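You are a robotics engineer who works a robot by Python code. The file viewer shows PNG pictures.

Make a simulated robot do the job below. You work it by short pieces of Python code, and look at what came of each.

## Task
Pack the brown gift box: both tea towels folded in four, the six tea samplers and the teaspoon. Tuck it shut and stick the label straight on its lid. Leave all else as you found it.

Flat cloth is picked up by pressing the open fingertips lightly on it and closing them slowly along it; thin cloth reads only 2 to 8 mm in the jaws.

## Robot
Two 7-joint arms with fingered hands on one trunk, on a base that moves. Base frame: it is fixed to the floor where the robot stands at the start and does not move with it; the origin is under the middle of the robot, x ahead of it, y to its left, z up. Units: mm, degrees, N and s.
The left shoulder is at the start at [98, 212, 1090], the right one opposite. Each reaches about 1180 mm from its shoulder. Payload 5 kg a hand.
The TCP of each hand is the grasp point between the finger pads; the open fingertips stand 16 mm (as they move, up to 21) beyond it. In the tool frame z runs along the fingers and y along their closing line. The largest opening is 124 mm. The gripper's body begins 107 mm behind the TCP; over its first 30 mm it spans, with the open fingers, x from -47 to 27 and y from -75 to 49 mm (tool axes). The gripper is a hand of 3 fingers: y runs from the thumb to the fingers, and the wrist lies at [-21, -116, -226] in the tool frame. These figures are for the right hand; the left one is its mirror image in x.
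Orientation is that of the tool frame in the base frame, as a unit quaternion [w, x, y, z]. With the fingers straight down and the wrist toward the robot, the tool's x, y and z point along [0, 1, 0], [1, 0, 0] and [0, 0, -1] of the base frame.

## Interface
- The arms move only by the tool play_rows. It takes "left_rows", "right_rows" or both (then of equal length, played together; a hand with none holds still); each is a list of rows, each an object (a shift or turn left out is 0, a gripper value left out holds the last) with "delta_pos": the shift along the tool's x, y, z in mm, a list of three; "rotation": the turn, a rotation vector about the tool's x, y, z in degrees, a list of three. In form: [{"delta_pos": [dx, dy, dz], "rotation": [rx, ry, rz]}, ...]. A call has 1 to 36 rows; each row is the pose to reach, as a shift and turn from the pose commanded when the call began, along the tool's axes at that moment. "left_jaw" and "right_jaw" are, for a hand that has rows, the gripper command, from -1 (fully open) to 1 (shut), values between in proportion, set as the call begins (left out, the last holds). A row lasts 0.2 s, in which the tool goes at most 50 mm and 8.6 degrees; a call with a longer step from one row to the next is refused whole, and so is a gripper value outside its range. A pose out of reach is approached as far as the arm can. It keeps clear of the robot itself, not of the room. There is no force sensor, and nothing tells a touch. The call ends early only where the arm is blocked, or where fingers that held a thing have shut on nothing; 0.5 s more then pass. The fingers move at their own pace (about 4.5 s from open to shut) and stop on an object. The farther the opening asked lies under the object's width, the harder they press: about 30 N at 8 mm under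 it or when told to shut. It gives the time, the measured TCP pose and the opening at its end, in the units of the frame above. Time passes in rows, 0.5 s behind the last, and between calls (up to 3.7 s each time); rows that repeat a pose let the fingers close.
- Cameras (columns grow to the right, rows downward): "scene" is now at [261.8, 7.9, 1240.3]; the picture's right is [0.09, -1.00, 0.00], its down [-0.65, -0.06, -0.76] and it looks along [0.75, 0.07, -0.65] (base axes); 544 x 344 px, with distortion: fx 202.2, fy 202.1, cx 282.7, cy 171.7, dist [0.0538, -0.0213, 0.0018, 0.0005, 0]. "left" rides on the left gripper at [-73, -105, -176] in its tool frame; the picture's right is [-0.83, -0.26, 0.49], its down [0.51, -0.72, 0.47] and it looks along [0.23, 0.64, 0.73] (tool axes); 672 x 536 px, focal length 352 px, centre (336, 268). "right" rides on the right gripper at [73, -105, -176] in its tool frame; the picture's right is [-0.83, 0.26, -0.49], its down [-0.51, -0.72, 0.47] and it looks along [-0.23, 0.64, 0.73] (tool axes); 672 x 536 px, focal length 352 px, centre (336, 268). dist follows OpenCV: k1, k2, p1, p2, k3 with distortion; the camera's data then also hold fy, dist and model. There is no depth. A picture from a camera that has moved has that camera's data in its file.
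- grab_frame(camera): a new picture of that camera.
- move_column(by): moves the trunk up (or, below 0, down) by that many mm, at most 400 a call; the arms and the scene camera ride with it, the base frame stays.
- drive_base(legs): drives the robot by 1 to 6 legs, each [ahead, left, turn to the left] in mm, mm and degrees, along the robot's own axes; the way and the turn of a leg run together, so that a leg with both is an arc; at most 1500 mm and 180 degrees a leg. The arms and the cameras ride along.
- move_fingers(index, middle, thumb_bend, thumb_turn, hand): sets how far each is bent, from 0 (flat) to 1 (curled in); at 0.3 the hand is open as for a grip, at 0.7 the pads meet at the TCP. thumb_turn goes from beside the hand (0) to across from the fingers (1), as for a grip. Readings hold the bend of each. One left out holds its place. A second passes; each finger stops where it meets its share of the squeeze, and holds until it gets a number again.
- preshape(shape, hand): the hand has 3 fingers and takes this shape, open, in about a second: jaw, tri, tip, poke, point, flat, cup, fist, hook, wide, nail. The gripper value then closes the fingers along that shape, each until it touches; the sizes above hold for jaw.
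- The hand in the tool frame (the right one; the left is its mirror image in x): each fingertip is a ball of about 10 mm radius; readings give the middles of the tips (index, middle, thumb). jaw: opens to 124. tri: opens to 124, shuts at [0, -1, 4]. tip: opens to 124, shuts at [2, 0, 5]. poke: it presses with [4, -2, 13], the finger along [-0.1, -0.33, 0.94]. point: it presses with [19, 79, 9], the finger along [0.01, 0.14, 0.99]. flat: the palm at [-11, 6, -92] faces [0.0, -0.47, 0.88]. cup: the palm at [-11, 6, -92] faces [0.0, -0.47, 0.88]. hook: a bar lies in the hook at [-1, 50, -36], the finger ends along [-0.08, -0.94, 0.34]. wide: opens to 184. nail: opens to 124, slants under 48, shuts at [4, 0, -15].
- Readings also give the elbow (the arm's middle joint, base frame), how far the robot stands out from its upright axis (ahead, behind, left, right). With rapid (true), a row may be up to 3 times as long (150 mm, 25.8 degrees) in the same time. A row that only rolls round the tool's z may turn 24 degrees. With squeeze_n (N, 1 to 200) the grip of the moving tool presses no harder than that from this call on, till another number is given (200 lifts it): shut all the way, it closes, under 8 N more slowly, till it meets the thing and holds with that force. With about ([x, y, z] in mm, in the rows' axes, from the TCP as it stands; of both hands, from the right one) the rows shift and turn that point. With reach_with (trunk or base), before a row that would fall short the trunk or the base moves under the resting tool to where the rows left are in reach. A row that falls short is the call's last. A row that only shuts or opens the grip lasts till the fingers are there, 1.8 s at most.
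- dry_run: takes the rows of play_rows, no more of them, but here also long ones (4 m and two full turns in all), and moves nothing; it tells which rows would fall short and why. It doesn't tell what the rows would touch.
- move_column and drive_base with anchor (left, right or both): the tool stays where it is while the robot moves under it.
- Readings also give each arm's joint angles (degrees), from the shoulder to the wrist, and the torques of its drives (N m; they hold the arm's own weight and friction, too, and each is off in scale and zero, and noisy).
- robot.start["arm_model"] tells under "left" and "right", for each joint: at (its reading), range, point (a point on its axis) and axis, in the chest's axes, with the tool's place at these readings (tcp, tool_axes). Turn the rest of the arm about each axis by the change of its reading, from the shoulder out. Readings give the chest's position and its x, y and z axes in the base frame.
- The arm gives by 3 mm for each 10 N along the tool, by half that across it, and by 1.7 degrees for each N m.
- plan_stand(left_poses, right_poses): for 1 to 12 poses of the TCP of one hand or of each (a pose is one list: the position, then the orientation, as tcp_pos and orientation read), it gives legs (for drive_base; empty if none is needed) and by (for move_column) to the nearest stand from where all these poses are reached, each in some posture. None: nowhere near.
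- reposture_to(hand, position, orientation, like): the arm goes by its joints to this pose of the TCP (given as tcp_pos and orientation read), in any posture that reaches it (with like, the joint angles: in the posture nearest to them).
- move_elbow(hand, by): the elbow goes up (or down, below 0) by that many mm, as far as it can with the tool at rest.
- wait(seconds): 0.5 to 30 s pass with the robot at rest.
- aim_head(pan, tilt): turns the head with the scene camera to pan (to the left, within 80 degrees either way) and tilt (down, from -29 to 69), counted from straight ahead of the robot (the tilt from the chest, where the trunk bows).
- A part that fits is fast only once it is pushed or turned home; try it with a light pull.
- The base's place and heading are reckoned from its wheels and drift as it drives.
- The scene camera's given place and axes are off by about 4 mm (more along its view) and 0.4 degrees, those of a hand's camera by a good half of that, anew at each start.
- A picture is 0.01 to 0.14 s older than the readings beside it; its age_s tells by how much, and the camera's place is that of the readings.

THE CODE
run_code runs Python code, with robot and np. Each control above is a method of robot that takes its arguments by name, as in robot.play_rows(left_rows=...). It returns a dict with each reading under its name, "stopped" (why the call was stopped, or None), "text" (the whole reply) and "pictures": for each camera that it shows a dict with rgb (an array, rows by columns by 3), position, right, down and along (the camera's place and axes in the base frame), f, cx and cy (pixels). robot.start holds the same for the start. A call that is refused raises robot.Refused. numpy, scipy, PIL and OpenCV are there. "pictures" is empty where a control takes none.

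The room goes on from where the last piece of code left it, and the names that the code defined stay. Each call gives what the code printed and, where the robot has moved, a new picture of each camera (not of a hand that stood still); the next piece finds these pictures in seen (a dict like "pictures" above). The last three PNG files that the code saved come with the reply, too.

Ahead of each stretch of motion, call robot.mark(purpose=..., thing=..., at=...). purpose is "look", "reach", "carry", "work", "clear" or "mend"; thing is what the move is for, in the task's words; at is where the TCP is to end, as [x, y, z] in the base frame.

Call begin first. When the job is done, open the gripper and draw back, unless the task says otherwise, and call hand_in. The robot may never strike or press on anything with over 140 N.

Request:
begin()

```text
The code runs in /workdir/runs/start0.
t: 0.0
left_tcp_pos: [710.2, 316.2, 1065.4]
left_orientation: [-0.003, 0.707, 0.707, 0.002]
left_gripper_width: 123.8
left_shape: jaw
left_bend: [0.3, 0.3, 0.3, 0.97]
left_fingertips: [[-9.4, 70.6, 3.2], [15.9, 72.1, 5.1], [-0.6, -71.8, 1.4]]
left_joint angles: [112.1, 61.2, -45.4, 115.9, 68.8, -97.5, 43.9]
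left_joint torques: [27.31, 6.32, 14.94, -1.3, -1.13, 0.5, 0.0]
left_elbow: [350.0, 619.1, 1052.9]
right_tcp_pos: [667.4, -282.9, 1025.0]
right_orientation: [0.0, 0.708, 0.706, -0.003]
right_gripper_width: 123.7
right_shape: jaw
right_bend: [0.3, 0.3, 0.3, 0.97]
right_fingertips: [[9.2, 70.8, 4.1], [-15.4, 72.2, 5.2], [-0.1, -72.5, 2.2]]
right_joint angles: [99.4, 57.8, -34.0, 125.0, -115.8, 103.5, -131.5]
right_joint torques: [28.39, 10.76, 13.62, -1.18, -0.68, -1.33, 0.16]
right_elbow: [355.1, -606.1, 994.9]
trunk travel left (down, up): [-279.0, 285.0]
robot x, y, heading: [-1.1, -3.8, 0.3]
stands out: [810.0, 300.0, 710.0, 700.0]
chest position: [82.0, 0.0, 1101.6]
chest axes: [[0.8092, 0.0, -0.5876], [0.0, 1.0, 0.0], [0.5876, 0.0, 0.8092]]
head pan, tilt: [5.4, 40.8]
at 0 s; pictures: scene, right, left
```

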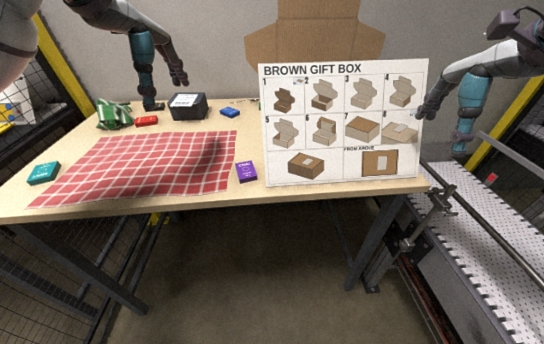

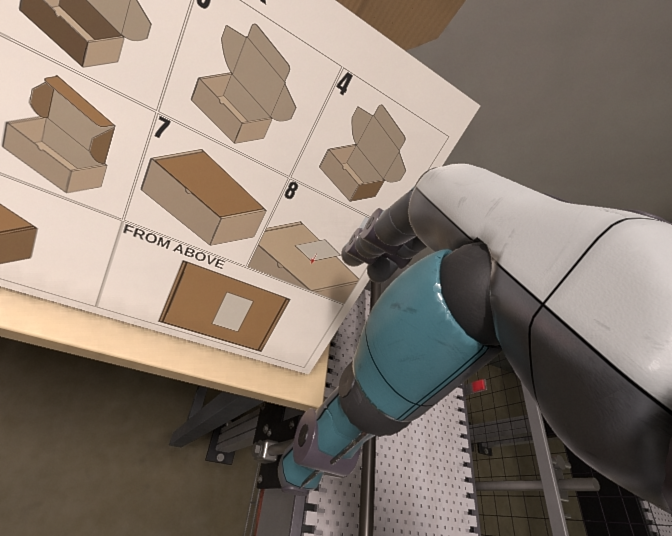

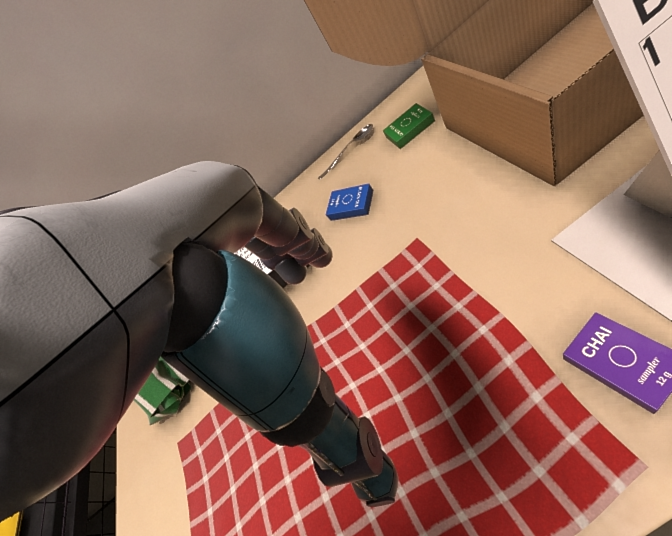

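```python
import cv2, numpy as np
from PIL import Image
print(robot.start.keys())
P=robot.start['pictures']
for k,v in P.items():
    print(k,{a:(b if a!='rgb' else b.shape) for a,b in v.items()})
def save(img,name,s=1,crop=None):
    if crop is not None:
        x0,y0,x1,y1=crop; img=img[y0:y1,x0:x1]
    img=cv2.resize(img,None,fx=s,fy=s,interpolation=cv2.INTER_CUBIC)
    Image.fromarray(img).save(name)
save(P['scene']['rgb'],'a.png',3)
save(P['scene']['rgb'],'b.png',7,(250,50,440,195))
print(robot.start['arm_model'])
```

```text
dict_keys(['stopped', 'text', 't', 'left_tcp_pos', 'left_orientation', 'left_gripper_width', 'left_shape', 'left_bend', 'left_fingertips', 'left_joint angles', 'left_joint torques', 'left_elbow', 'right_tcp_pos', 'right_orientation', 'right_gripper_width', 'right_shape', 'right_bend', 'right_fingertips', 'right_joint angles', 'right_joint torques', 'right_elbow', 'trunk travel left (down, up)', 'robot x, y, heading', 'stands out', 'chest position', 'chest axes', 'head pan, tilt', 'pictures', 'arm_model'])
scene {'position': array([ 261.8,    7.9, 1240.3]), 'right': array([ 0.0935, -0.9956,  0.    ]), 'down': array([-0.651 , -0.0611, -0.7566]), 'along': array([ 0.7533,  0.0707, -0.6538]), 'f': 202.2, 'cx': 282.7, 'cy': 171.7, 'fy': 202.1, 'dist': array([ 0.0538, -0.0213,  0.0018,  0.0005,  0.    ]), 'model': 'radial', 'age_s': 0.053, 'rgb': (344, 544, 3)}
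right {'position': array([ 563.3, -209. , 1200.9]), 'right': array([ 0.2595, -0.8294,  0.4947]), 'down': array([-0.7251, -0.5058, -0.4674]), 'along': array([ 0.6378, -0.2374, -0.7327]), 'f': 352.1, 'cx': 336.0, 'cy': 268.0, 'age_s': 0.053, 'rgb': (536, 672, 3)}
left {'position': array([ 605.2,  242.3, 1240.9]), 'right': array([-0.2629, -0.8262, -0.4981]), 'down': array([-0.722 ,  0.511 , -0.4665]), 'along': array([ 0.6399,  0.2371, -0.7309]), 'f': 352.1, 'cx': 336.0, 'cy': 268.0, 'age_s': 0.031, 'rgb': (536, 672, 3)}
{'left': {'at': [112.05, 61.17, -45.41, 115.92, 68.83, -97.52, 43.93], 'range': [[-66.0, 170.0], [-23.0, 147.0], [-147.0, 147.0], [2.0, 144.0], [-164.0, 164.0], [-115.0, 115.0], [-172.0, 172.0]], 'point': [[20.0, 127.9, 0.0], [20.0, 211.7, 0.0], [84.1, 337.5, 26.0], [245.1, 618.5, 118.4], [276.9, 543.6, 239.4], [303.2, 335.9, 454.6], [355.8, 336.2, 438.5]], 'axis': [[0.0, -1.0, 0.0], [-0.3755, 0.0, 0.9268], [-0.447, -0.876, -0.1811], [0.8374, -0.3385, -0.4292], [-0.0876, 0.6918, -0.7167], [-0.2008, -0.717, -0.6675], [-0.9558, -0.0059, 0.2938]], 'slides': [False, False, False, False, False, False, False], 'tcp': [529.3, 316.2, 339.8], 'tool_axes': [[-0.0043, 1.0, 0.0061], [0.8099, -0.0001, 0.5865], [0.5865, 0.0075, -0.8099]]}, 'right': {'at': [99.4, 57.83, -33.99, 124.95, -115.79, 103.51, -131.5], 'range': [[-66.0, 170.0], [-23.0, 147.0], [-147.0, 147.0], [2.0, 144.0], [-164.0, 164.0], [-115.0, 115.0], [-172.0, 172.0]], 'point': [[20.0, -128.0, 0.0], [20.0, -211.7, 0.0], [95.4, -333.2, 12.5], [283.2, -606.0, 73.7], [301.3, -521.8, 191.4], [292.5, -302.9, 396.8], [345.1, -303.2, 380.5]], 'axis': [[0.0, -1.0, 0.0], [0.1633, 0.0, -0.9866], [0.5253, -0.8465, 0.0869], [-0.7837, -0.4414, 0.4369], [-0.0293, 0.7289, 0.684], [-0.2176, 0.6632, -0.7161], [0.9554, -0.0052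, -0.2952]], 'slides': [False, False, False, False, False, False, False], 'tcp': [518.5, -282.8, 281.7], 'tool_axes': [[0.0052, 1.0, -0.0007], [0.8107, -0.0038, 0.5854], [0.5854, -0.0036, -0.8107]]}}
at 0 s; pictures: a.png, b.png
```

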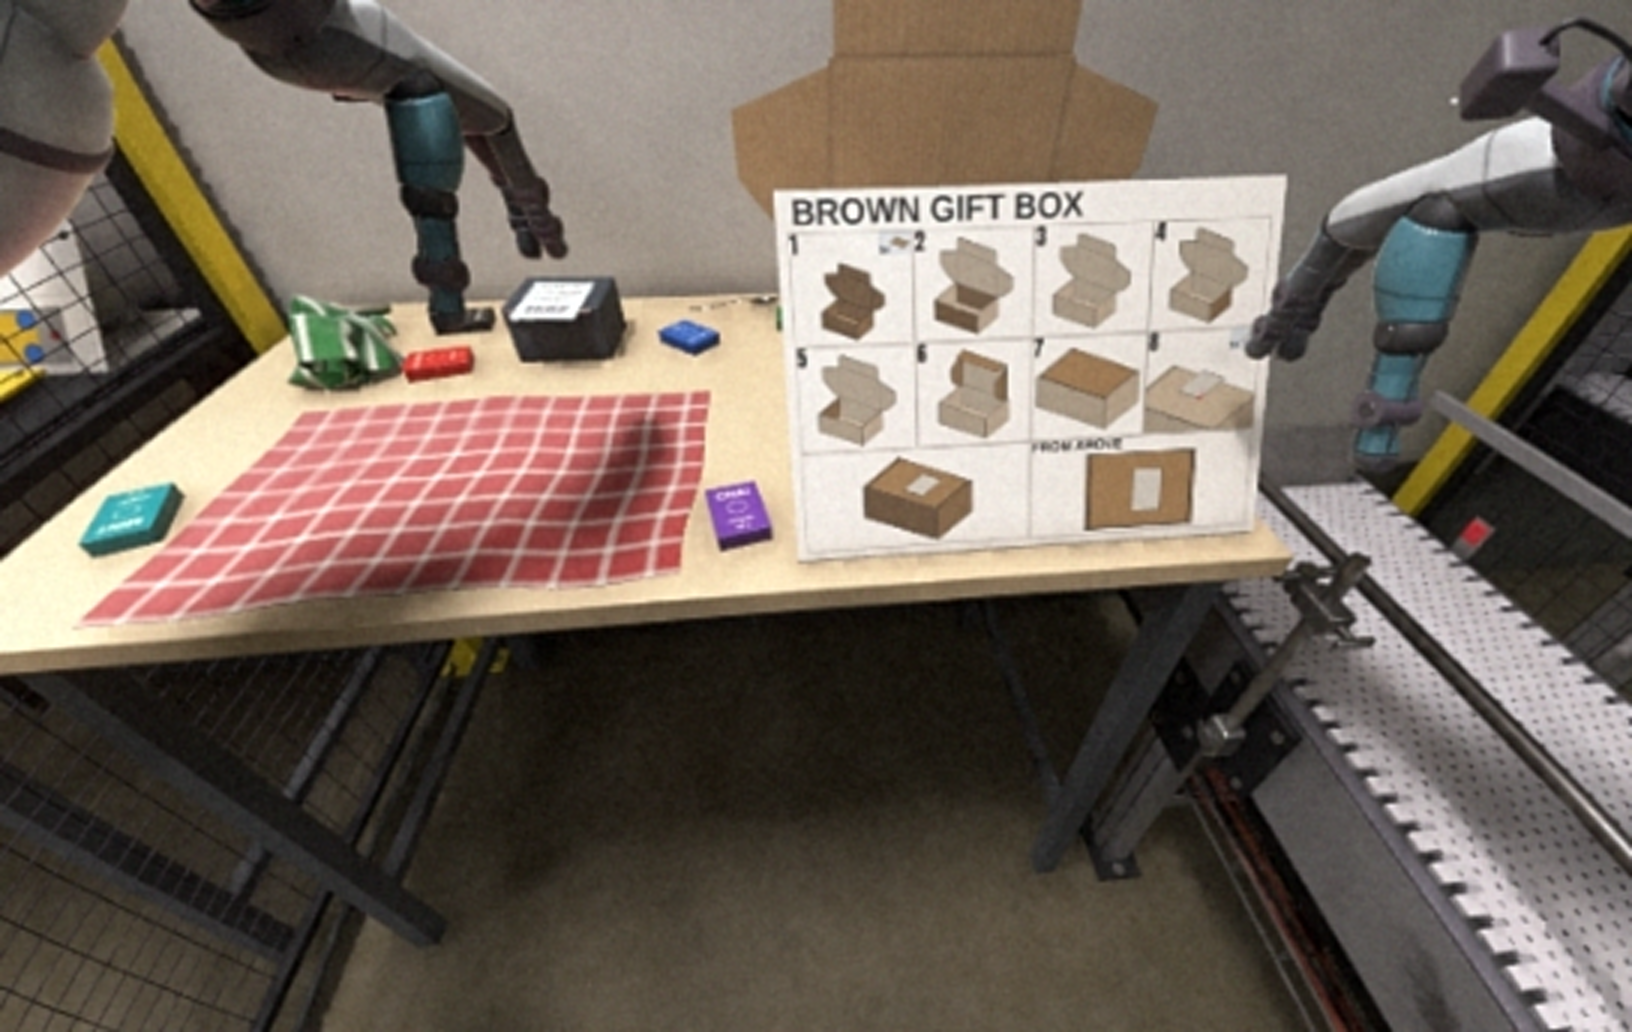

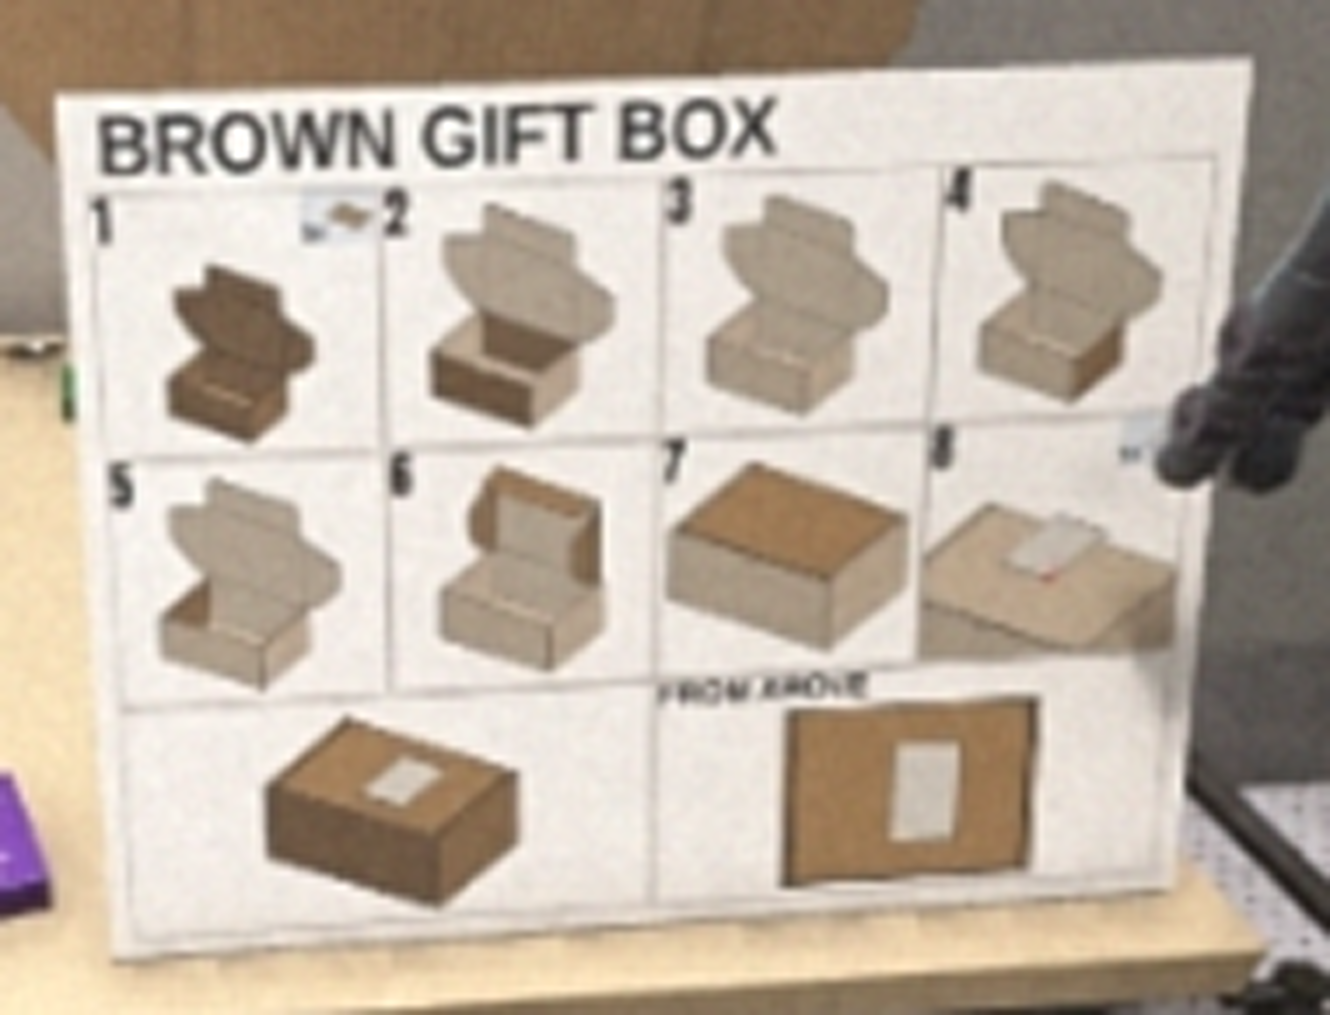

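```python
def avg(cam,n=6):
    fs=[robot.grab_frame(camera=cam) for _ in range(n)]
    f0=fs[0]
    pic=f0['pictures'][cam] if 'pictures' in f0 else f0
    ims=[(f['pictures'][cam] if 'pictures' in f else f)['rgb'].astype(np.float32) for f in fs]
    out=dict(pic); out['rgb']=np.clip(np.mean(ims,0),0,255).astype(np.uint8)
    return out
S0=avg('scene'); L0=avg('left'); R0=avg('right')
save(R0['rgb'],'a.png',3,(0,0,490,400))
save(L0['rgb'],'b.png',3,(230,0,672,330))
save(S0['rgb'],'c.png',6,(0,70,275,225))
```

```text
at 0 s; pictures: a.png, b.png, c.png
```

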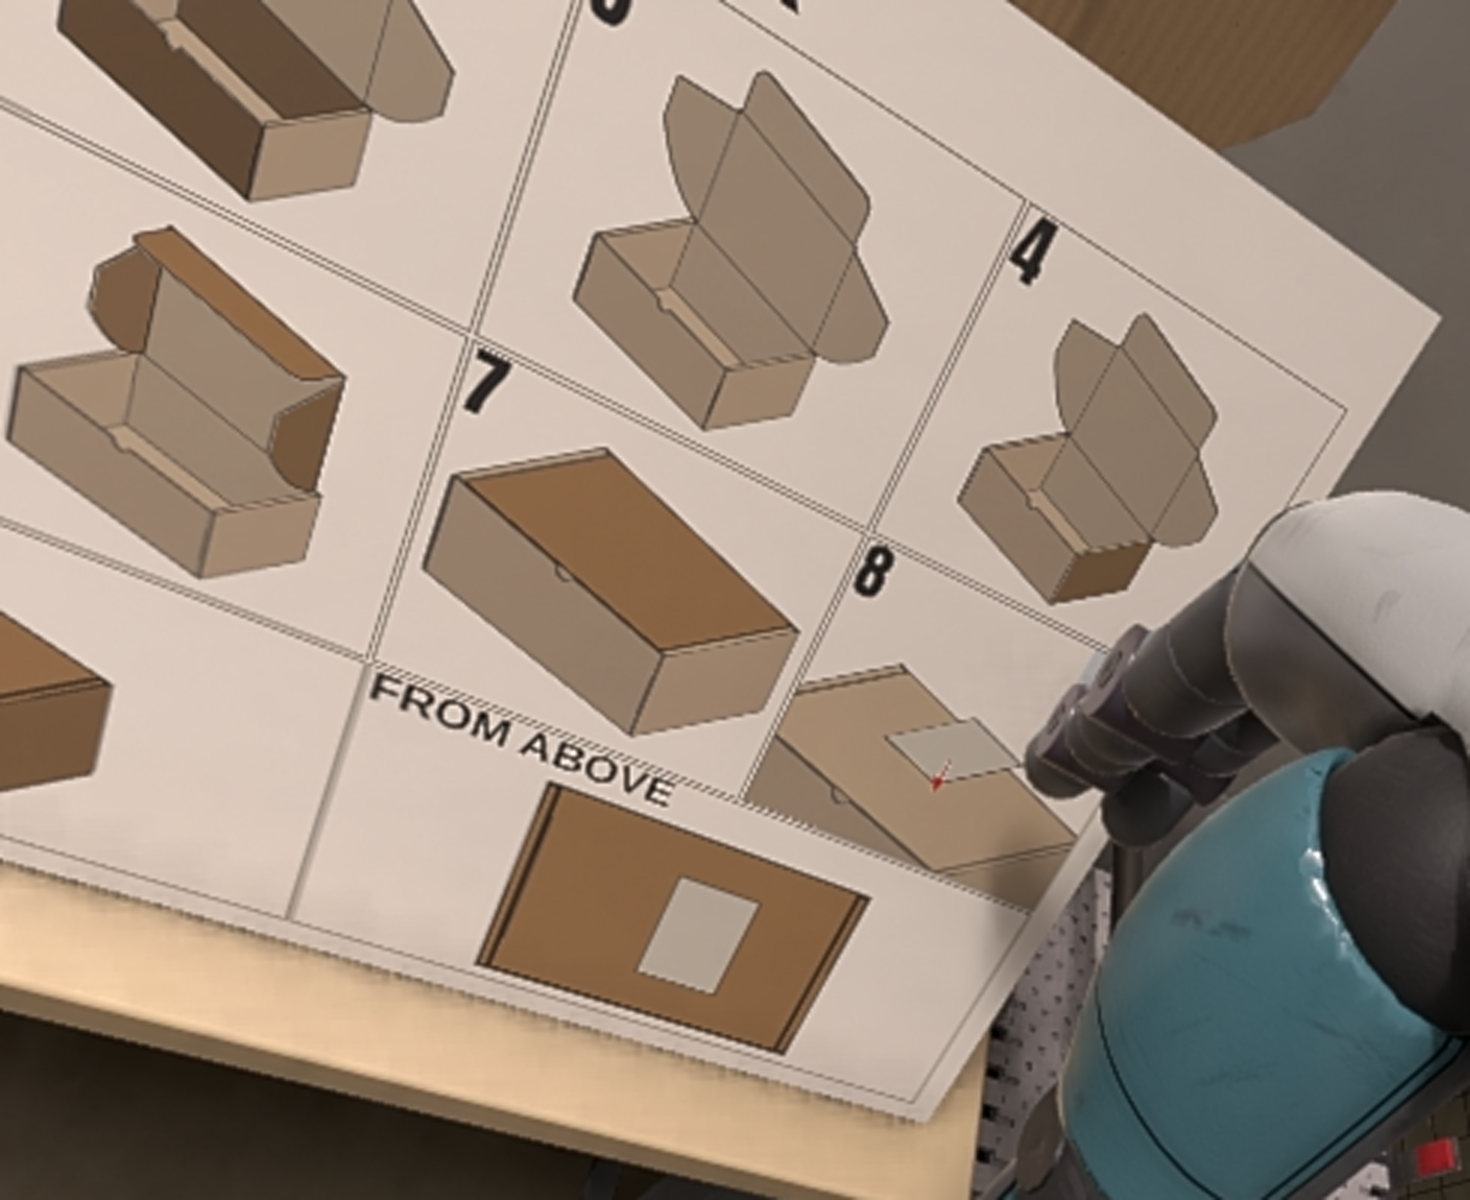

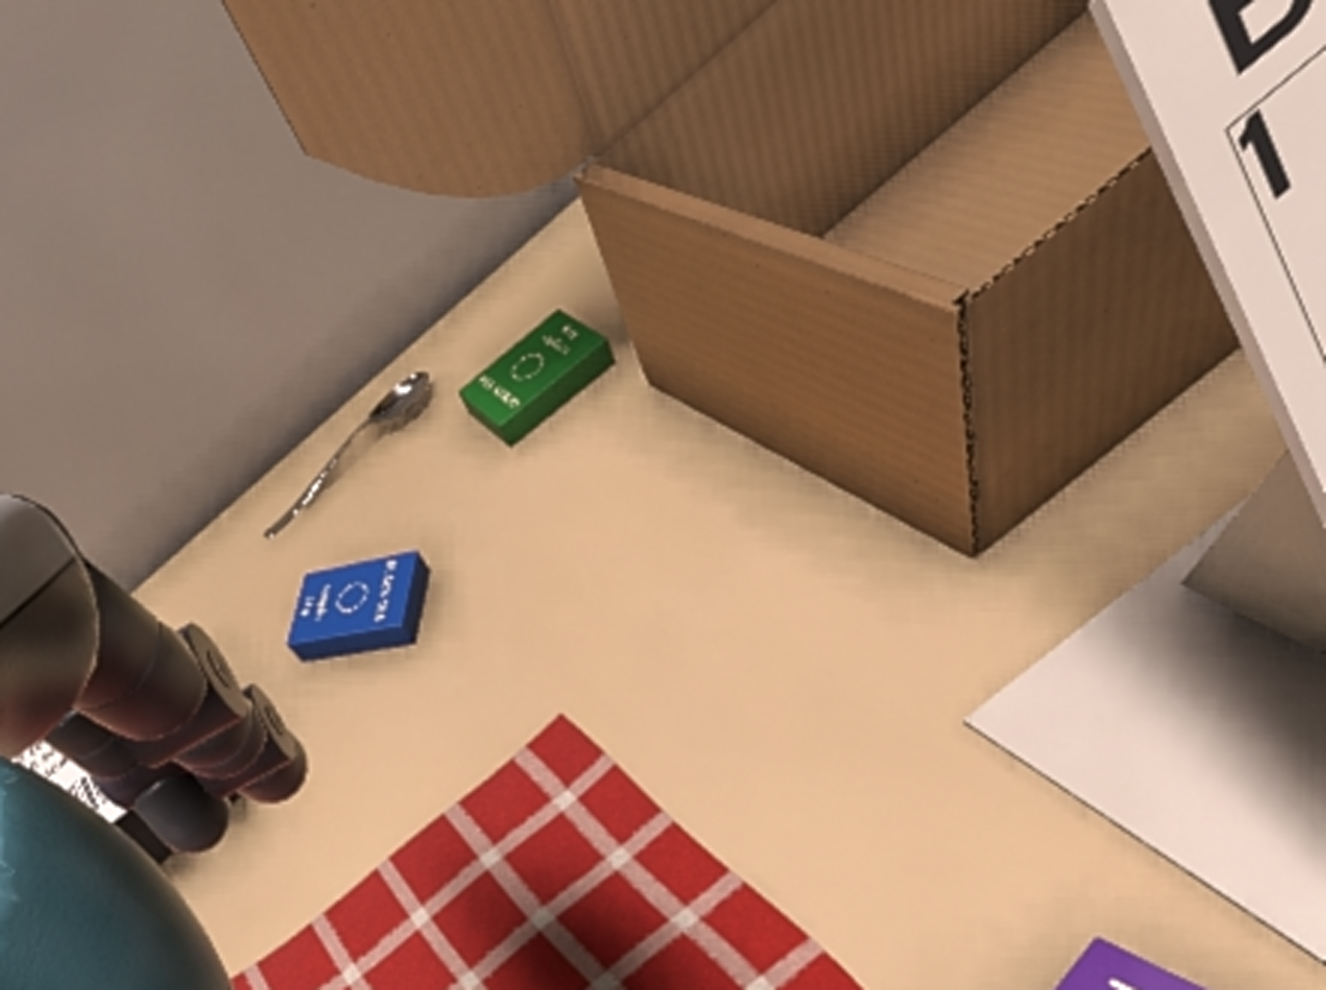

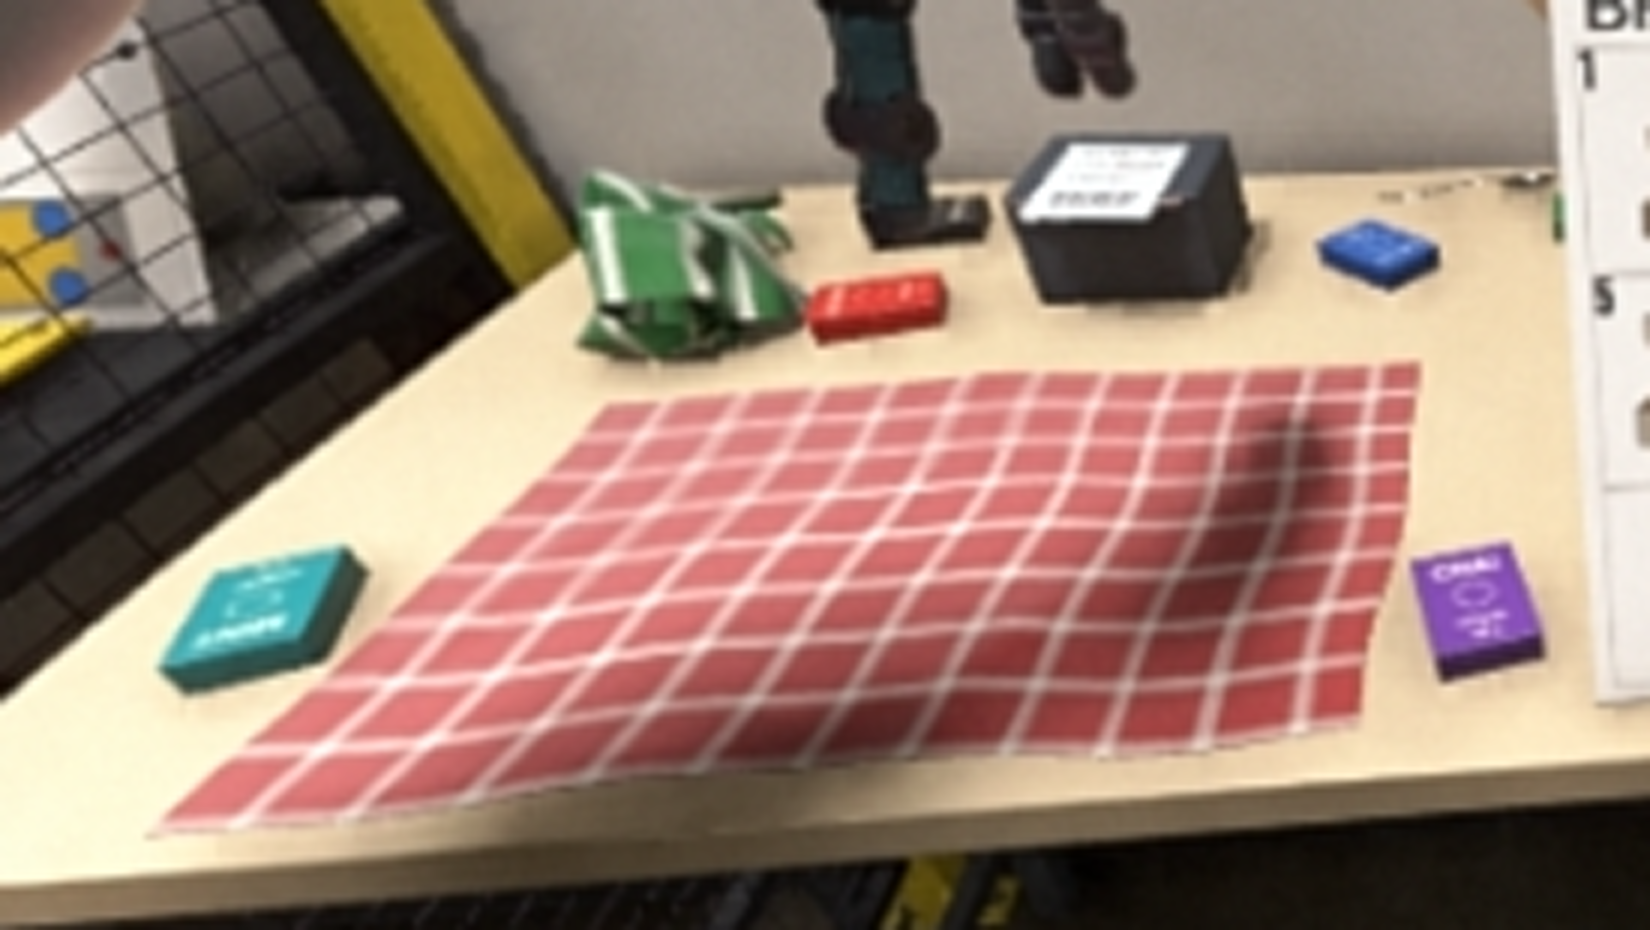

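```python
from scipy.spatial.transform import Rotation as Rot
def ray(p,u,v):
    fx=p['f']; fy=p.get('fy',fx)
    if 'dist' in p:
        K=np.array([[fx,0,p['cx']],[0,fy,p['cy']],[0,0,1.]])
        x,y=cv2.undistortPoints(np.array([[[u,v]]],float),K,np.array(p['dist'],float))[0,0]
    else:
        x=(u-p['cx'])/fx; y=(v-p['cy'])/fy
    d=x*np.array(p['right'])+y*np.array(p['down'])+np.array(p['along'])
    return np.array(p['position'],float),d/np.linalg.norm(d)
def onz(p,u,v,z):
    o,d=ray(p,u,v); return o+d*(z-o[2])/d[2]
def tri(*obs):
    A=np.zeros((3,3)); b=np.zeros(3); rs=[]
    for p,u,v in obs:
        o,d=ray(p,u,v); M=np.eye(3)-np.outer(d,d); A+=M; b+=M@o; rs.append((o,M))
    X=np.linalg.solve(A,b)
    return X,[round(float(np.linalg.norm(M@(X-o))),1) for o,M in rs]
def proj(p,X):
    X=np.atleast_2d(np.array(X,float))-np.array(p['position'])
    x=X@np.array(p['right']); y=X@np.array(p['down']); z=X@np.array(p['along'])
    x=x/z; y=y/z
    if 'dist' in p:
        k1,k2,p1,p2,k3=p['dist']; r2=x*x+y*y; g=1+k1*r2+k2*r2**2+k3*r2**3
        x,y=x*g+2*p1*x*y+p2*(r2+2*x*x), y*g+p1*(r2+2*y*y)+2*p2*x*y
    return np.stack([x*p['f']+p['cx'],y*p.get('fy',p['f'])+p['cy']],1)
np.set_printoptions(precision=1,suppress=True)
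def c2(x,y,s,o): return ((x+0.5)/s-0.5+o[0],(y+0.5)/s-0.5+o[1])
sc=lambda x,y:(S0,*c2(x,y,6,(0,70)))
lf=lambda x,y:(L0,*c2(x,y,3,(230,0)))
print('towel far right',tri(sc(1421,363),lf(562,714)))
print('towel near right',tri(sc(1360,722),(L0,648,465)))
print('towel far left',tri(sc(606,404),(L0,177,443)))
print('chai TL',tri(sc(1412,558),(L0,563,354)), 'TR',tri(sc(1506,541),(L0,596,313)))
print('blue',tri(sc(1378,241),lf(352,597)))
print('spoon bowl',tri(sc(1527,180),lf(402,398)))
```

```text
towel far right (array([905. , 241.4, 867.8]), [3.1, 3.1])
towel near right (array([606.9, 186.3, 866.8]), [1.7, 1.7])
towel far left (array([803. , 669.1, 876. ]), [0.4, 0.4])
chai TL (array([697.2, 187.4, 883.5]), [3.0, 3.0]) TR (array([715.7, 145.5, 882.9]), [2.0, 2.0])
blue (array([1023.1,  299.2,  890.4]), [3.5, 3.5])
spoon bowl (array([1155.2,  224.7,  882.7]), [3.9, 3.9])
at 0 s; pictures: none, as the robot has not moved
```

```python
def topview(p,z,xr=(500,1250),yr=(-450,850),s=1.2,grid=100,name=None):
    xs=np.arange(xr[1],xr[0],-1/s); ys=np.arange(yr[1],yr[0],-1/s)
    Y,X=np.meshgrid(ys,xs)
    pts=np.stack([X.ravel(),Y.ravel(),np.full(X.size,z)],1)
    uv=proj(p,pts); dep=(pts-np.array(p['position']))@np.array(p['along'])
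    uv[dep<10]=-100
    im=cv2.remap(p['rgb'],uv[:,0].reshape(X.shape).astype(np.float32),uv[:,1].reshape(X.shape).astype(np.float32),cv2.INTER_CUBIC)
    im=np.ascontiguousarray(im)
    if grid:
        ov=im.copy()
        for x in range(int(np.ceil(xr[0]/grid)*grid),int(xr[1])+1,grid):
            r=int(round((xr[1]-x)*s)); cv2.line(ov,(0,r),(im.shape[1],r),(0,255,255),1); cv2.putText(im,str(x),(2,r-2),0,0.45,(0,0,255),1); cv2.putText(ov,str(x),(2,r-2),0,0.45,(0,0,255),1)
        for y in range(int(np.ceil(yr[0]/grid)*grid),int(yr[1])+1,grid):
            c=int(round((yr[1]-y)*s)); cv2.line(ov,(c,0),(c,im.shape[0]),(0,255,255),1); cv2.putText(im,str(y),(c+2,12),0,0.45,(0,0,255),1); cv2.putText(ov,str(y),(c+2,12),0,0.45,(0,0,255),1)
        im=cv2.addWeighted(im,0.65,ov,0.35,0)
    if name: Image.fromarray(im).save(name)
    return im
topview(S0,867,xr=(400,1300),yr=(-450,900),name='a.png');
topview(L0,867,xr=(400,1300),yr=(-450,900),name='b.png');
topview(R0,867,xr=(400,1300),yr=(-450,900),name='c.png');
```

```text
at 0 s; pictures: a.png, b.png, c.png
```

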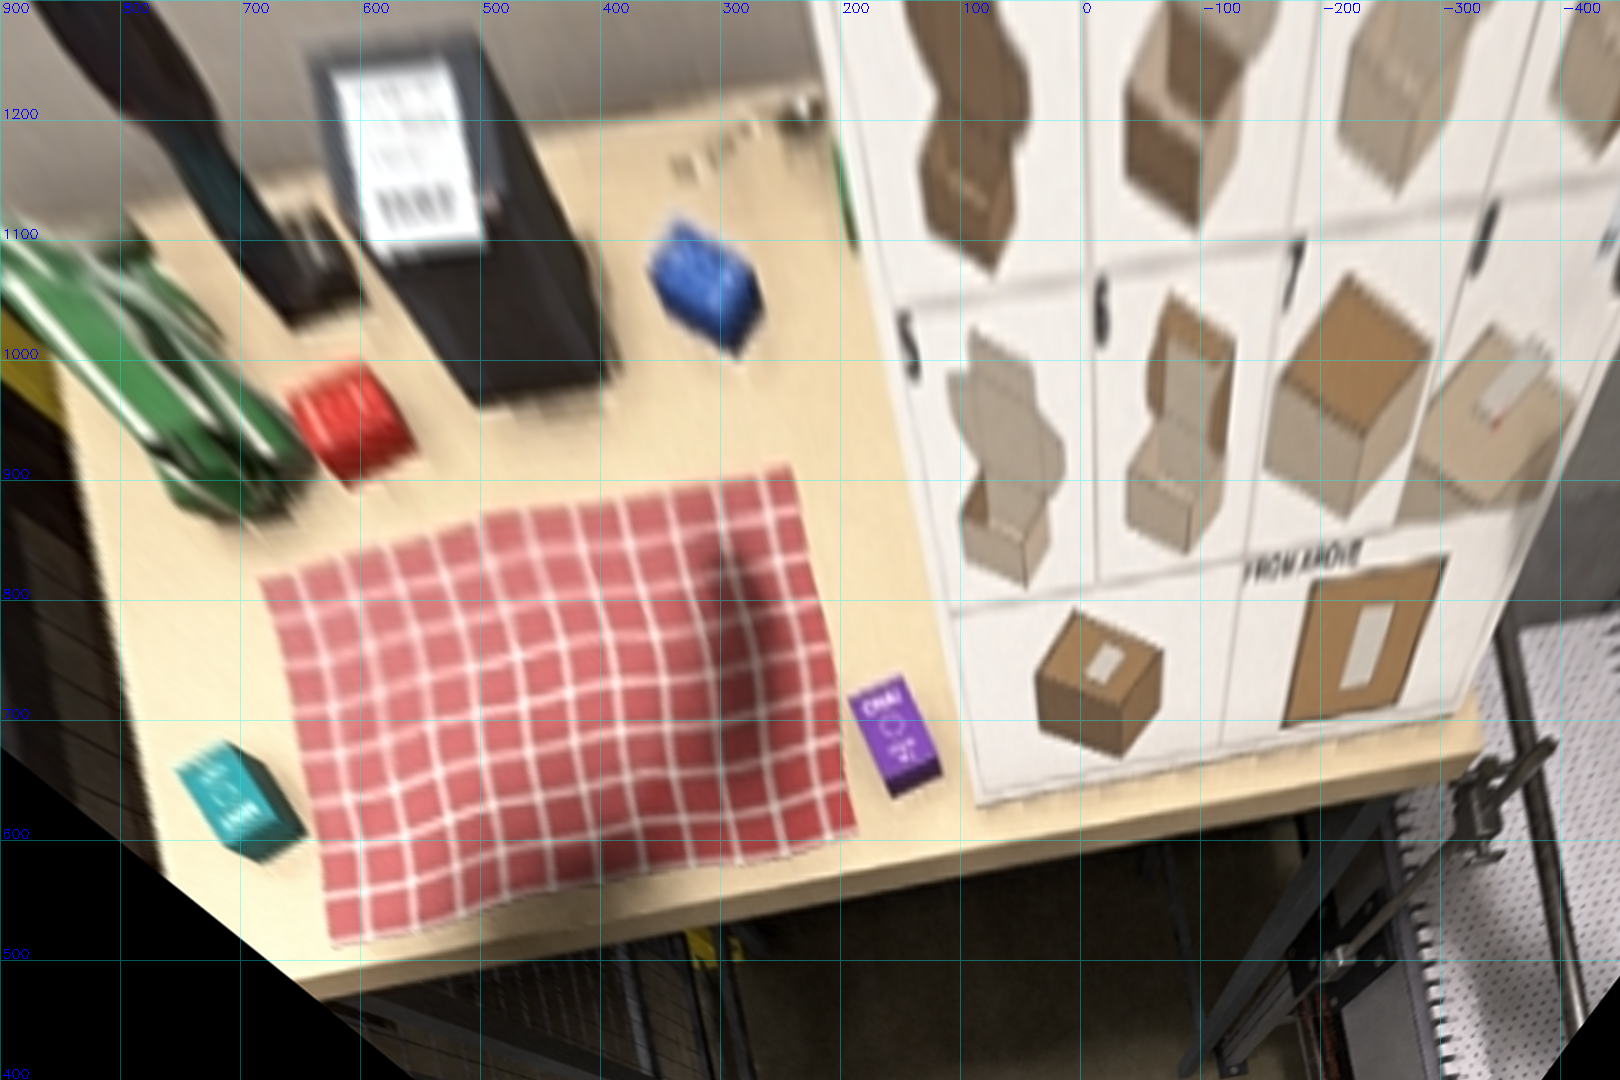

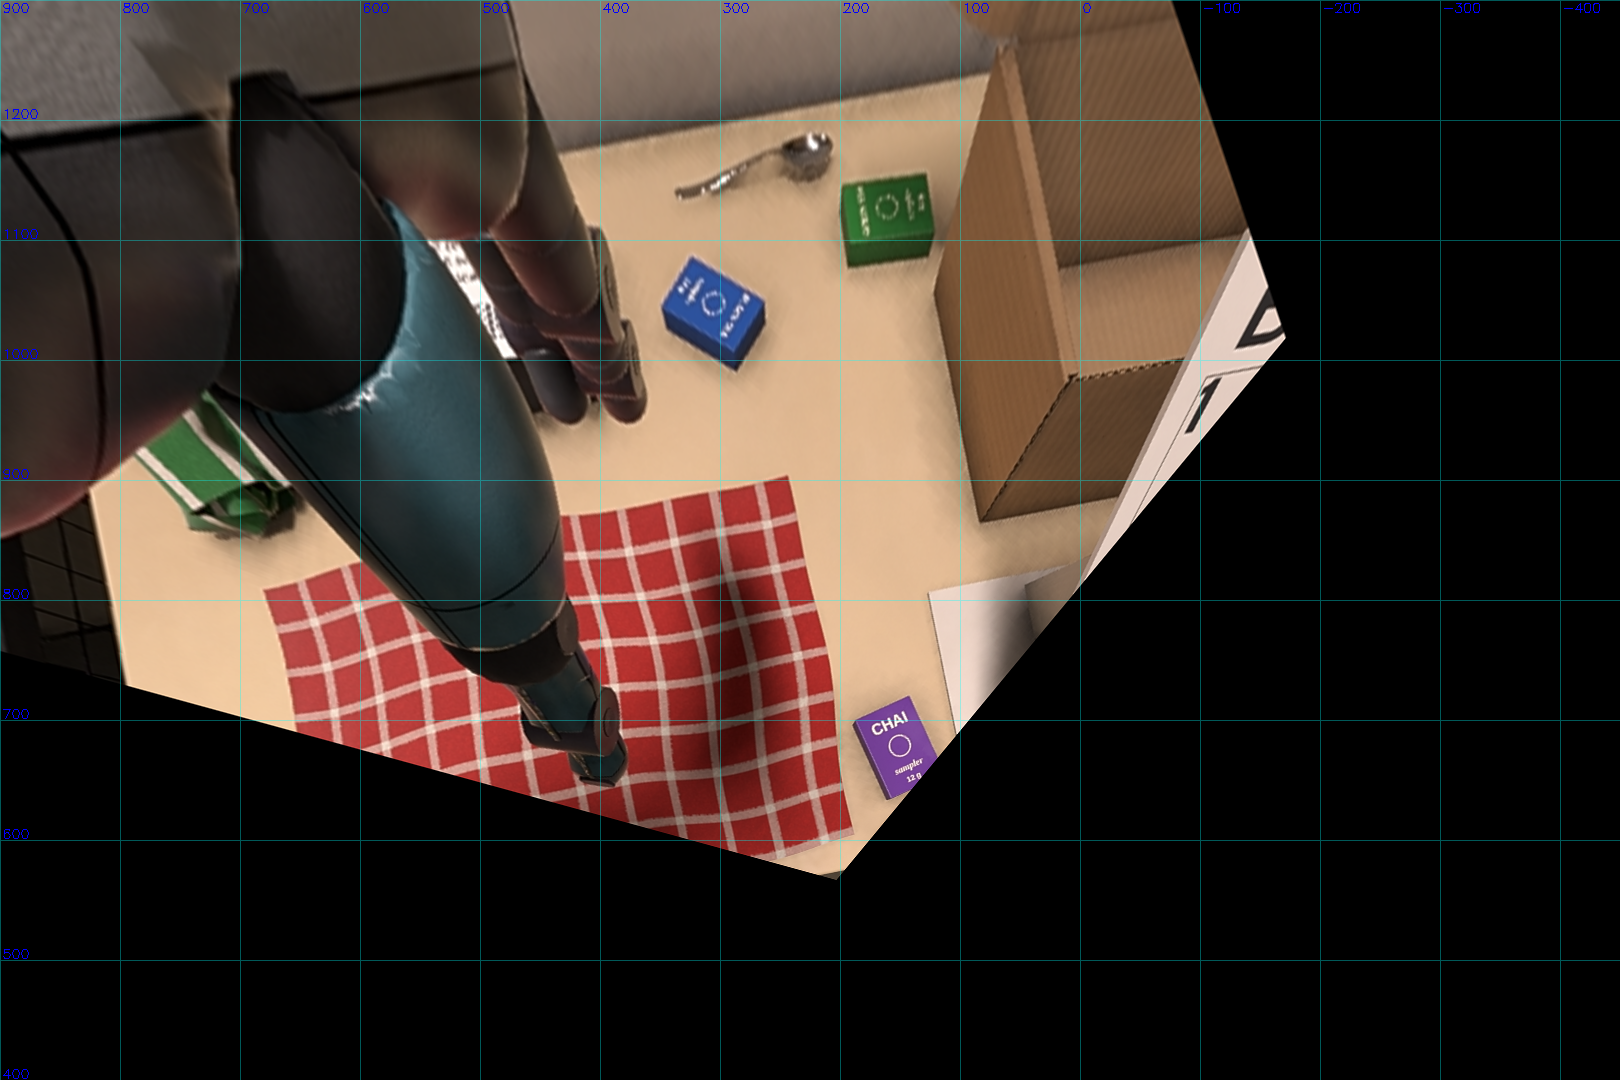

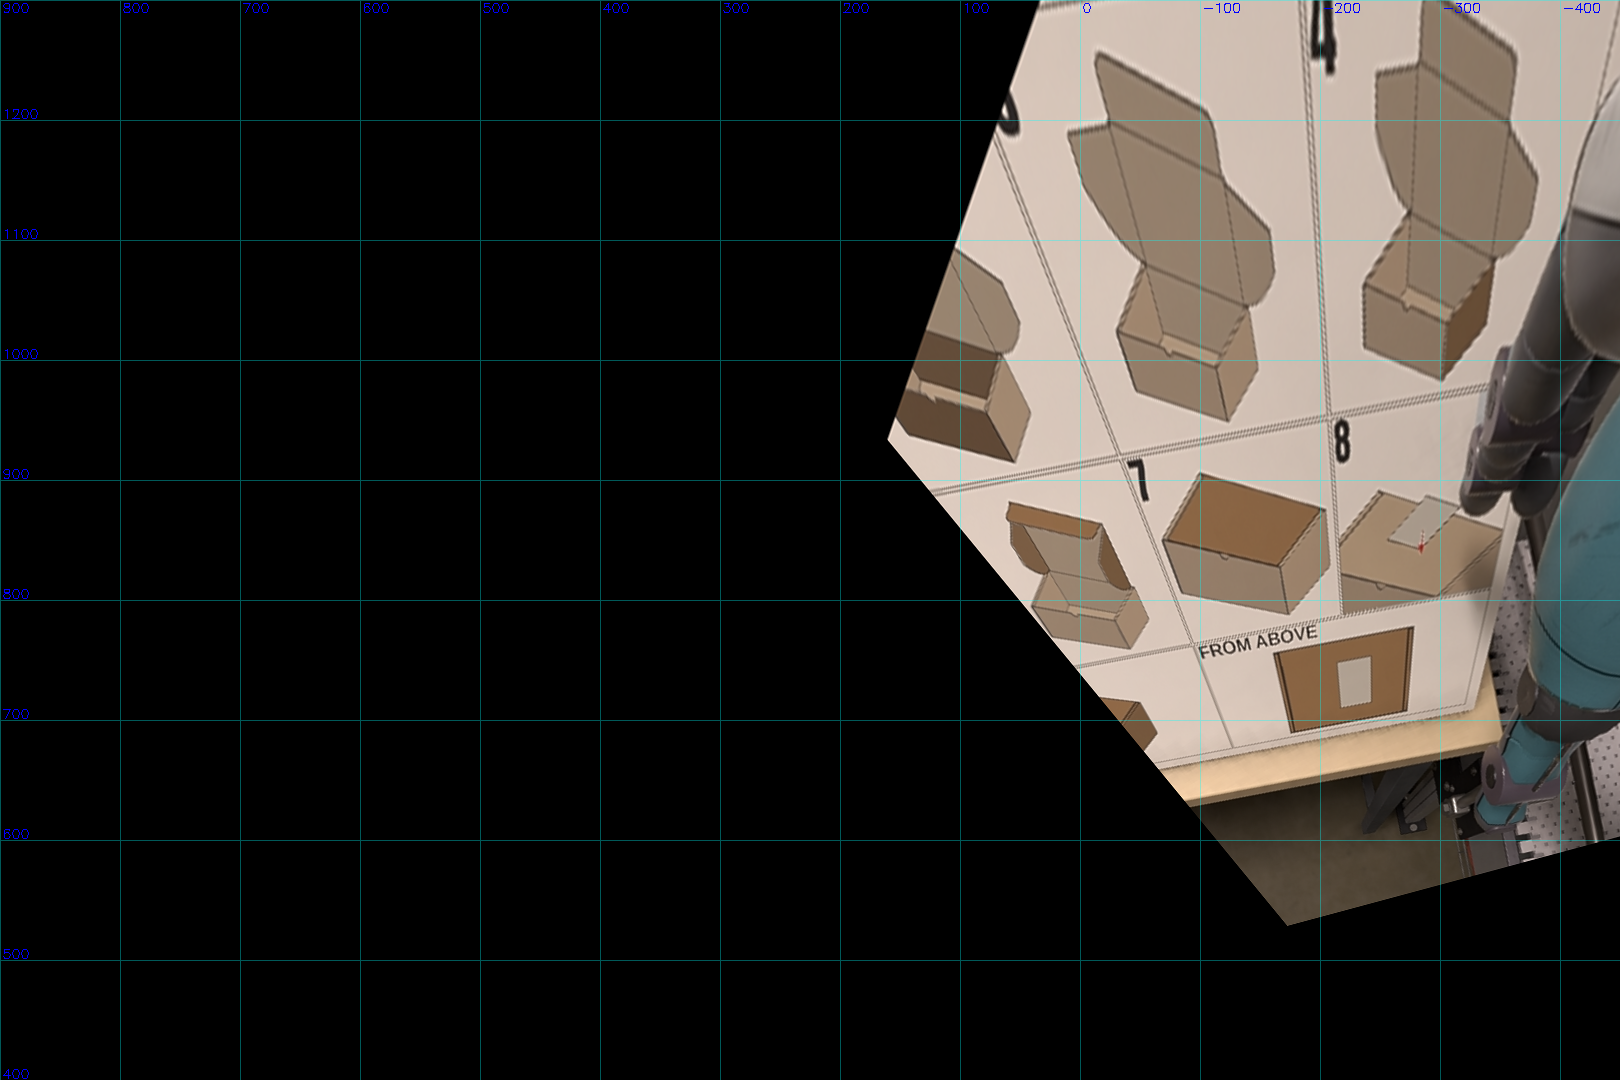

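```python
TH=np.radians(11.5)
RT=Rot.from_euler('z',TH).as_matrix()   # table axes in base
def T(p): return np.array(p,float)@RT      # base -> table (u,v,z)
def B(p): return np.array(p,float)@RT.T    # table -> base
s3=lambda x,y:(S0,*c2(x,y,3,(0,0)))
r3=lambda x,y:(R0,*c2(x,y,3,(0,0)))
X,e=tri(s3(1286,175),r3(1440,317)); print('sign TR',T(X),e)
X,e=tri(s3(1254,529),r3(927,1122)); print('sign BR',T(X),e)
print('sign BL',T(onz(*s3(798,561),867)))
o,d=ray(*s3(774,190)); 
for t in (450,480,500,520): print(T(o+d*t))
print('box FLB',T(onz(*lf(975,556),867)),'BLB',T(onz(*lf(650,384),867)))
for z in (965,970,975,980): print(z,T(onz(*lf(958,300),z)),T(onz(*lf(582,176),z)),T(onz(*lf(598,165),z)))
print('sign base',T(onz(*lf(964,720),868)))
for n,(x,y) in dict(FL=(606,404),FR=(1421,363),NR=(1360,722),NL=(148,836)).items(): print(n,T(onz(*sc(x,y),868)))
print('edge',T(onz(*sc(0,885),867)),T(onz(*sc(1640,765),867)),T(onz(*s3(1290,558),867)))
print(robot.plan_stand.__doc__)
```

```text
sign TR [ 808.1 -480.7 1109.8] [3.8, 3.8]
sign BR [ 635.8 -462.9  859.8] [4.4, 4.4]
sign BL [633.2 -40.3 867. ]
[ 697.  -43. 1141.]
[ 726.3  -42.9 1134.4]
[ 745.8  -42.8 1130. ]
[ 765.3  -42.8 1125.6]
box FLB [864.3 -91.2 867. ] BLB [1059.2  -90.9  867. ]
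965 [ 882.9 -108.8  965. ] [1085.9 -106.8  965. ] [1083.8 -114.4  965. ]
970 [ 878.5 -104.7  970. ] [1077.8 -102.7  970. ] [1075.7 -110.2  970. ]
975 [ 874.1 -100.6  975. ] [1069.7  -98.7  975. ] [1067.7 -106.   975. ]
980 [869.8 -96.5 980. ] [1061.7  -94.6  980. ] [1059.7 -101.8  980. ]
sign base [815.3 -36.3 868. ]
FL [934.5 506.8 868. ]
FR [937.9  53.8 868. ]
NR [631.5  59.6 868. ]
NL [622.7 506.5 868. ]
edge [604.5 546.8 867. ] [595.1 -56.5 867. ] [ 593.7 -459.3  867. ]
None
at 0 s; pictures: none, as the robot has not moved
```

```python
for n,(x,y) in dict(post=(470,672),rail1=(440,700),rail2=(280,1020),rail3=(490,660),rail4=(330,1000),legL=(430,940),legR=(1045,868),conv=(1115,872)).items(): print(n,T(onz(*s3(x,y),0)))
AM=robot.start['arm_model']
def fk(side,q,chest_p,chest_R):
    m=AM[side]; R=np.eye(3); t=np.zeros(3); pts=[]
    for i in range(7):
        a=np.array(m['axis'][i]); a=a/np.linalg.norm(a); p=np.array(m['point'][i])
        pts.append(R@p+t)
        Ri=Rot.from_rotvec(a*np.radians(q[i]-m['at'][i])).as_matrix()
        t=R@(p-Ri@p)+t; R=R@Ri
    tcp=R@np.array(m['tcp'])+t; Rt=R@np.array(m['tool_axes']).T
    return chest_p+chest_R@tcp, chest_R@Rt, [chest_p+chest_R@p for p in pts]
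st=robot.start
cp=np.array(st['chest position']); cR=np.array(st['chest axes']).T
for s in ('left','right'):
    p,R,pts=fk(s,st[s+'_joint angles'],cp,cR); print(p,np.round(R,2)); print(np.array(pts))
```

```text
post [1219.8  758.2    0. ]
rail1 [1149.4  797.5    0. ]
rail2 [582.  819.2   0. ]
rail3 [1249.8  723.5    0. ]
rail4 [600.7 753.7   0. ]
legL [667.9 628.3   0. ]
legR [ 658.3 -451.4    0. ]
conv [ 640.  -576.5    0. ]
[ 710.2  316.7 1066.2] [[-0.  1.  0.]
 [ 1.  0.  0.]
 [ 0.  0. -1.]]
[[  98.2  127.9 1089.8]
 [  98.2  211.7 1089.8]
 [ 165.3  337.5 1073.3]
 [ 349.7  618.6 1053.7]
 [ 446.6  543.8 1133. ]
 [ 594.3  336.3 1291.8]
 [ 627.5  336.6 1247.9]]
[ 666.9 -282.3 1024.8] [[ 0.  1. -0.]
 [ 1. -0. -0.]
 [-0. -0. -1.]]
[[  98.2 -128.  1089.8]
 [  98.2 -211.7 1089.8]
 [ 166.6 -333.2 1055.6]
 [ 354.7 -605.9  994.7]
 [ 438.3 -521.5 1079.3]
 [ 551.6 -302.5 1250.7]
 [ 584.6 -302.7 1206.6]]
at 0 s; pictures: none, as the robot has not moved
```

```python
robot.mark(purpose='look',thing='table and gift box',at=[710,316,1300])
r=robot.move_column(by=240); print(r['text'])
r=robot.aim_head(pan=30,tilt=40); print(r['text'])
```

```text
t: 3.5
left_tcp_pos: [711.3, 316.0, 1304.3]
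left_orientation: [-0.003, 0.707, 0.708, 0.0]
left_gripper_width: 123.8
left_shape: jaw
left_bend: [0.3, 0.3, 0.3, 0.97]
left_fingertips: [[-9.4, 70.6, 3.2], [15.9, 72.1, 5.1], [-0.6, -71.8, 1.4]]
left_joint angles: [85.2, 50.6, -34.5, 107.5, 59.3, -102.9, 36.1]
left_joint torques: [32.31, 8.31, 14.01, 1.72, -0.99, 0.63, -0.03]
left_elbow: [348.1, 568.0, 1245.2]
right_tcp_pos: [668.5, -282.7, 1262.5]
right_orientation: [0.001, 0.708, 0.706, -0.003]
right_gripper_width: 123.7
right_shape: jaw
right_bend: [0.3, 0.3, 0.3, 0.97]
right_fingertips: [[9.2, 70.8, 4.1], [-15.4, 72.2, 5.2], [-0.1, -72.5, 2.2]]
right_joint angles: [89.5, 58.3, -47.9, 116.9, -115.8, 95.4, -132.7]
right_joint torques: [30.46, 6.86, 16.23, -1.47, -0.61, -1.39, 0.24]
right_elbow: [307.8, -605.0, 1276.0]
trunk travel left (down, up): [-519.0, 45.0]
robot x, y, heading: [-1.1, -3.8, 0.3]
stands out: [810.0, 260.0, 660.0, 700.0]
chest position: [21.5, 0.1, 1339.6]
chest axes: [[0.9583, 0.0001, -0.2857], [-0.0001, 1.0, 0.0001], [0.2857, 0.0, 0.9583]]
head pan, tilt: [5.4, 40.8]
t: 4.8
left_tcp_pos: [710.3, 316.4, 1305.2]
left_orientation: [-0.002, 0.707, 0.707, 0.001]
left_gripper_width: 123.8
left_shape: jaw
left_bend: [0.3, 0.3, 0.3, 0.97]
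left_fingertips: [[-9.4, 70.6, 3.2], [15.9, 72.1, 5.1], [-0.6, -71.8, 1.4]]
left_joint angles: [85.2, 50.6, -34.5, 107.5, 59.3, -102.9, 36.1]
left_joint torques: [33.06, 7.74, 14.27, 1.97, -0.97, 0.61, -0.02]
left_elbow: [347.1, 569.2, 1245.1]
right_tcp_pos: [667.3, -282.7, 1264.3]
right_orientation: [0.001, 0.708, 0.706, -0.003]
right_gripper_width: 123.7
right_shape: jaw
right_bend: [0.3, 0.3, 0.3, 0.97]
right_fingertips: [[9.2, 70.8, 4.1], [-15.4, 72.2, 5.2], [-0.1, -72.5, 2.2]]
right_joint angles: [89.6, 58.3, -47.9, 116.9, -115.8, 95.4, -132.7]
right_joint torques: [31.07, 7.08, 15.88, -0.83, -0.68, -1.4, 0.11]
right_elbow: [308.0, -605.0, 1277.0]
trunk travel left (down, up): [-519.0, 45.0]
robot x, y, heading: [-1.1, -3.8, 0.3]
stands out: [810.0, 260.0, 670.0, 700.0]
chest position: [20.3, -0.1, 1339.5]
chest axes: [[0.9586, 0.0, -0.2847], [0.0, 1.0, 0.0], [0.2847, 0.0, 0.9586]]
head pan, tilt: [29.9, 40.0]
at 5 s; pictures: scene, right, left
```

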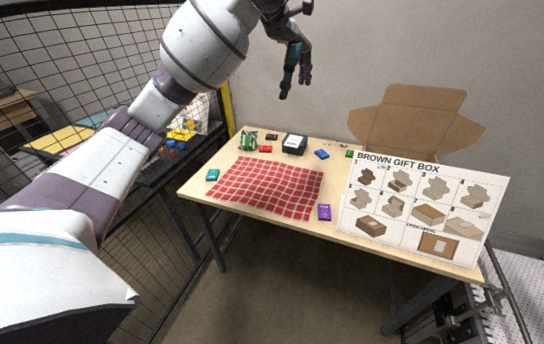

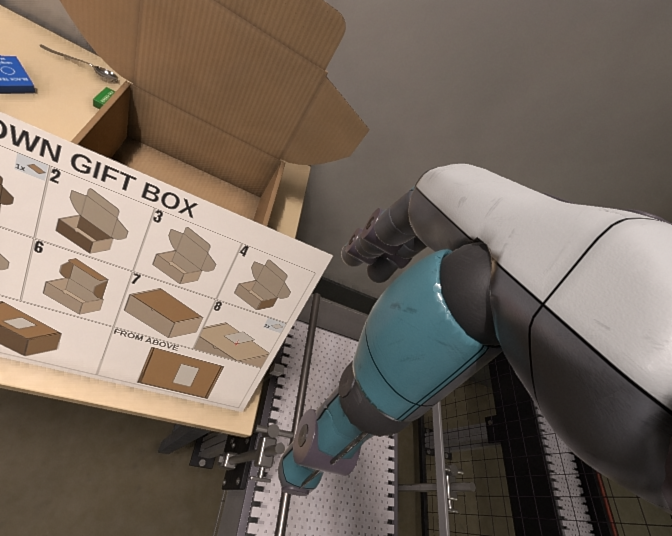

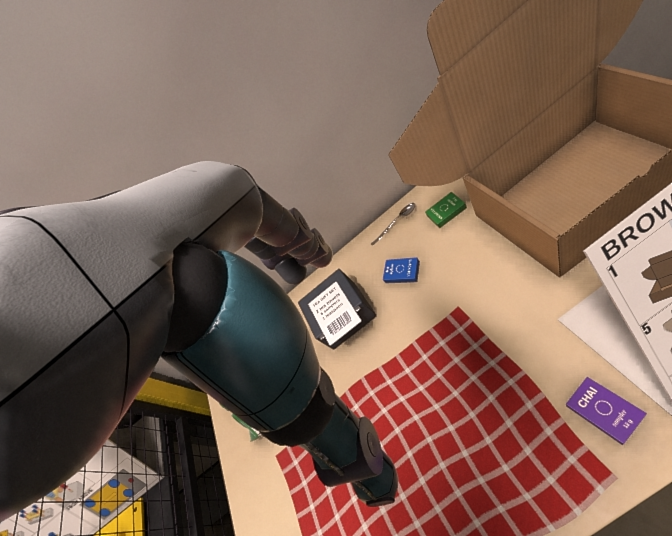

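```python
S1=avg('scene'); L1=avg('left'); R1=avg('right')
save(S1['rgb'],'a.png',3)
save(L1['rgb'],'b.png',4,(280,0,672,360))
save(R1['rgb'],'c.png',4,(0,0,400,300))
```

```text
at 5 s; pictures: a.png, b.png, c.png
```

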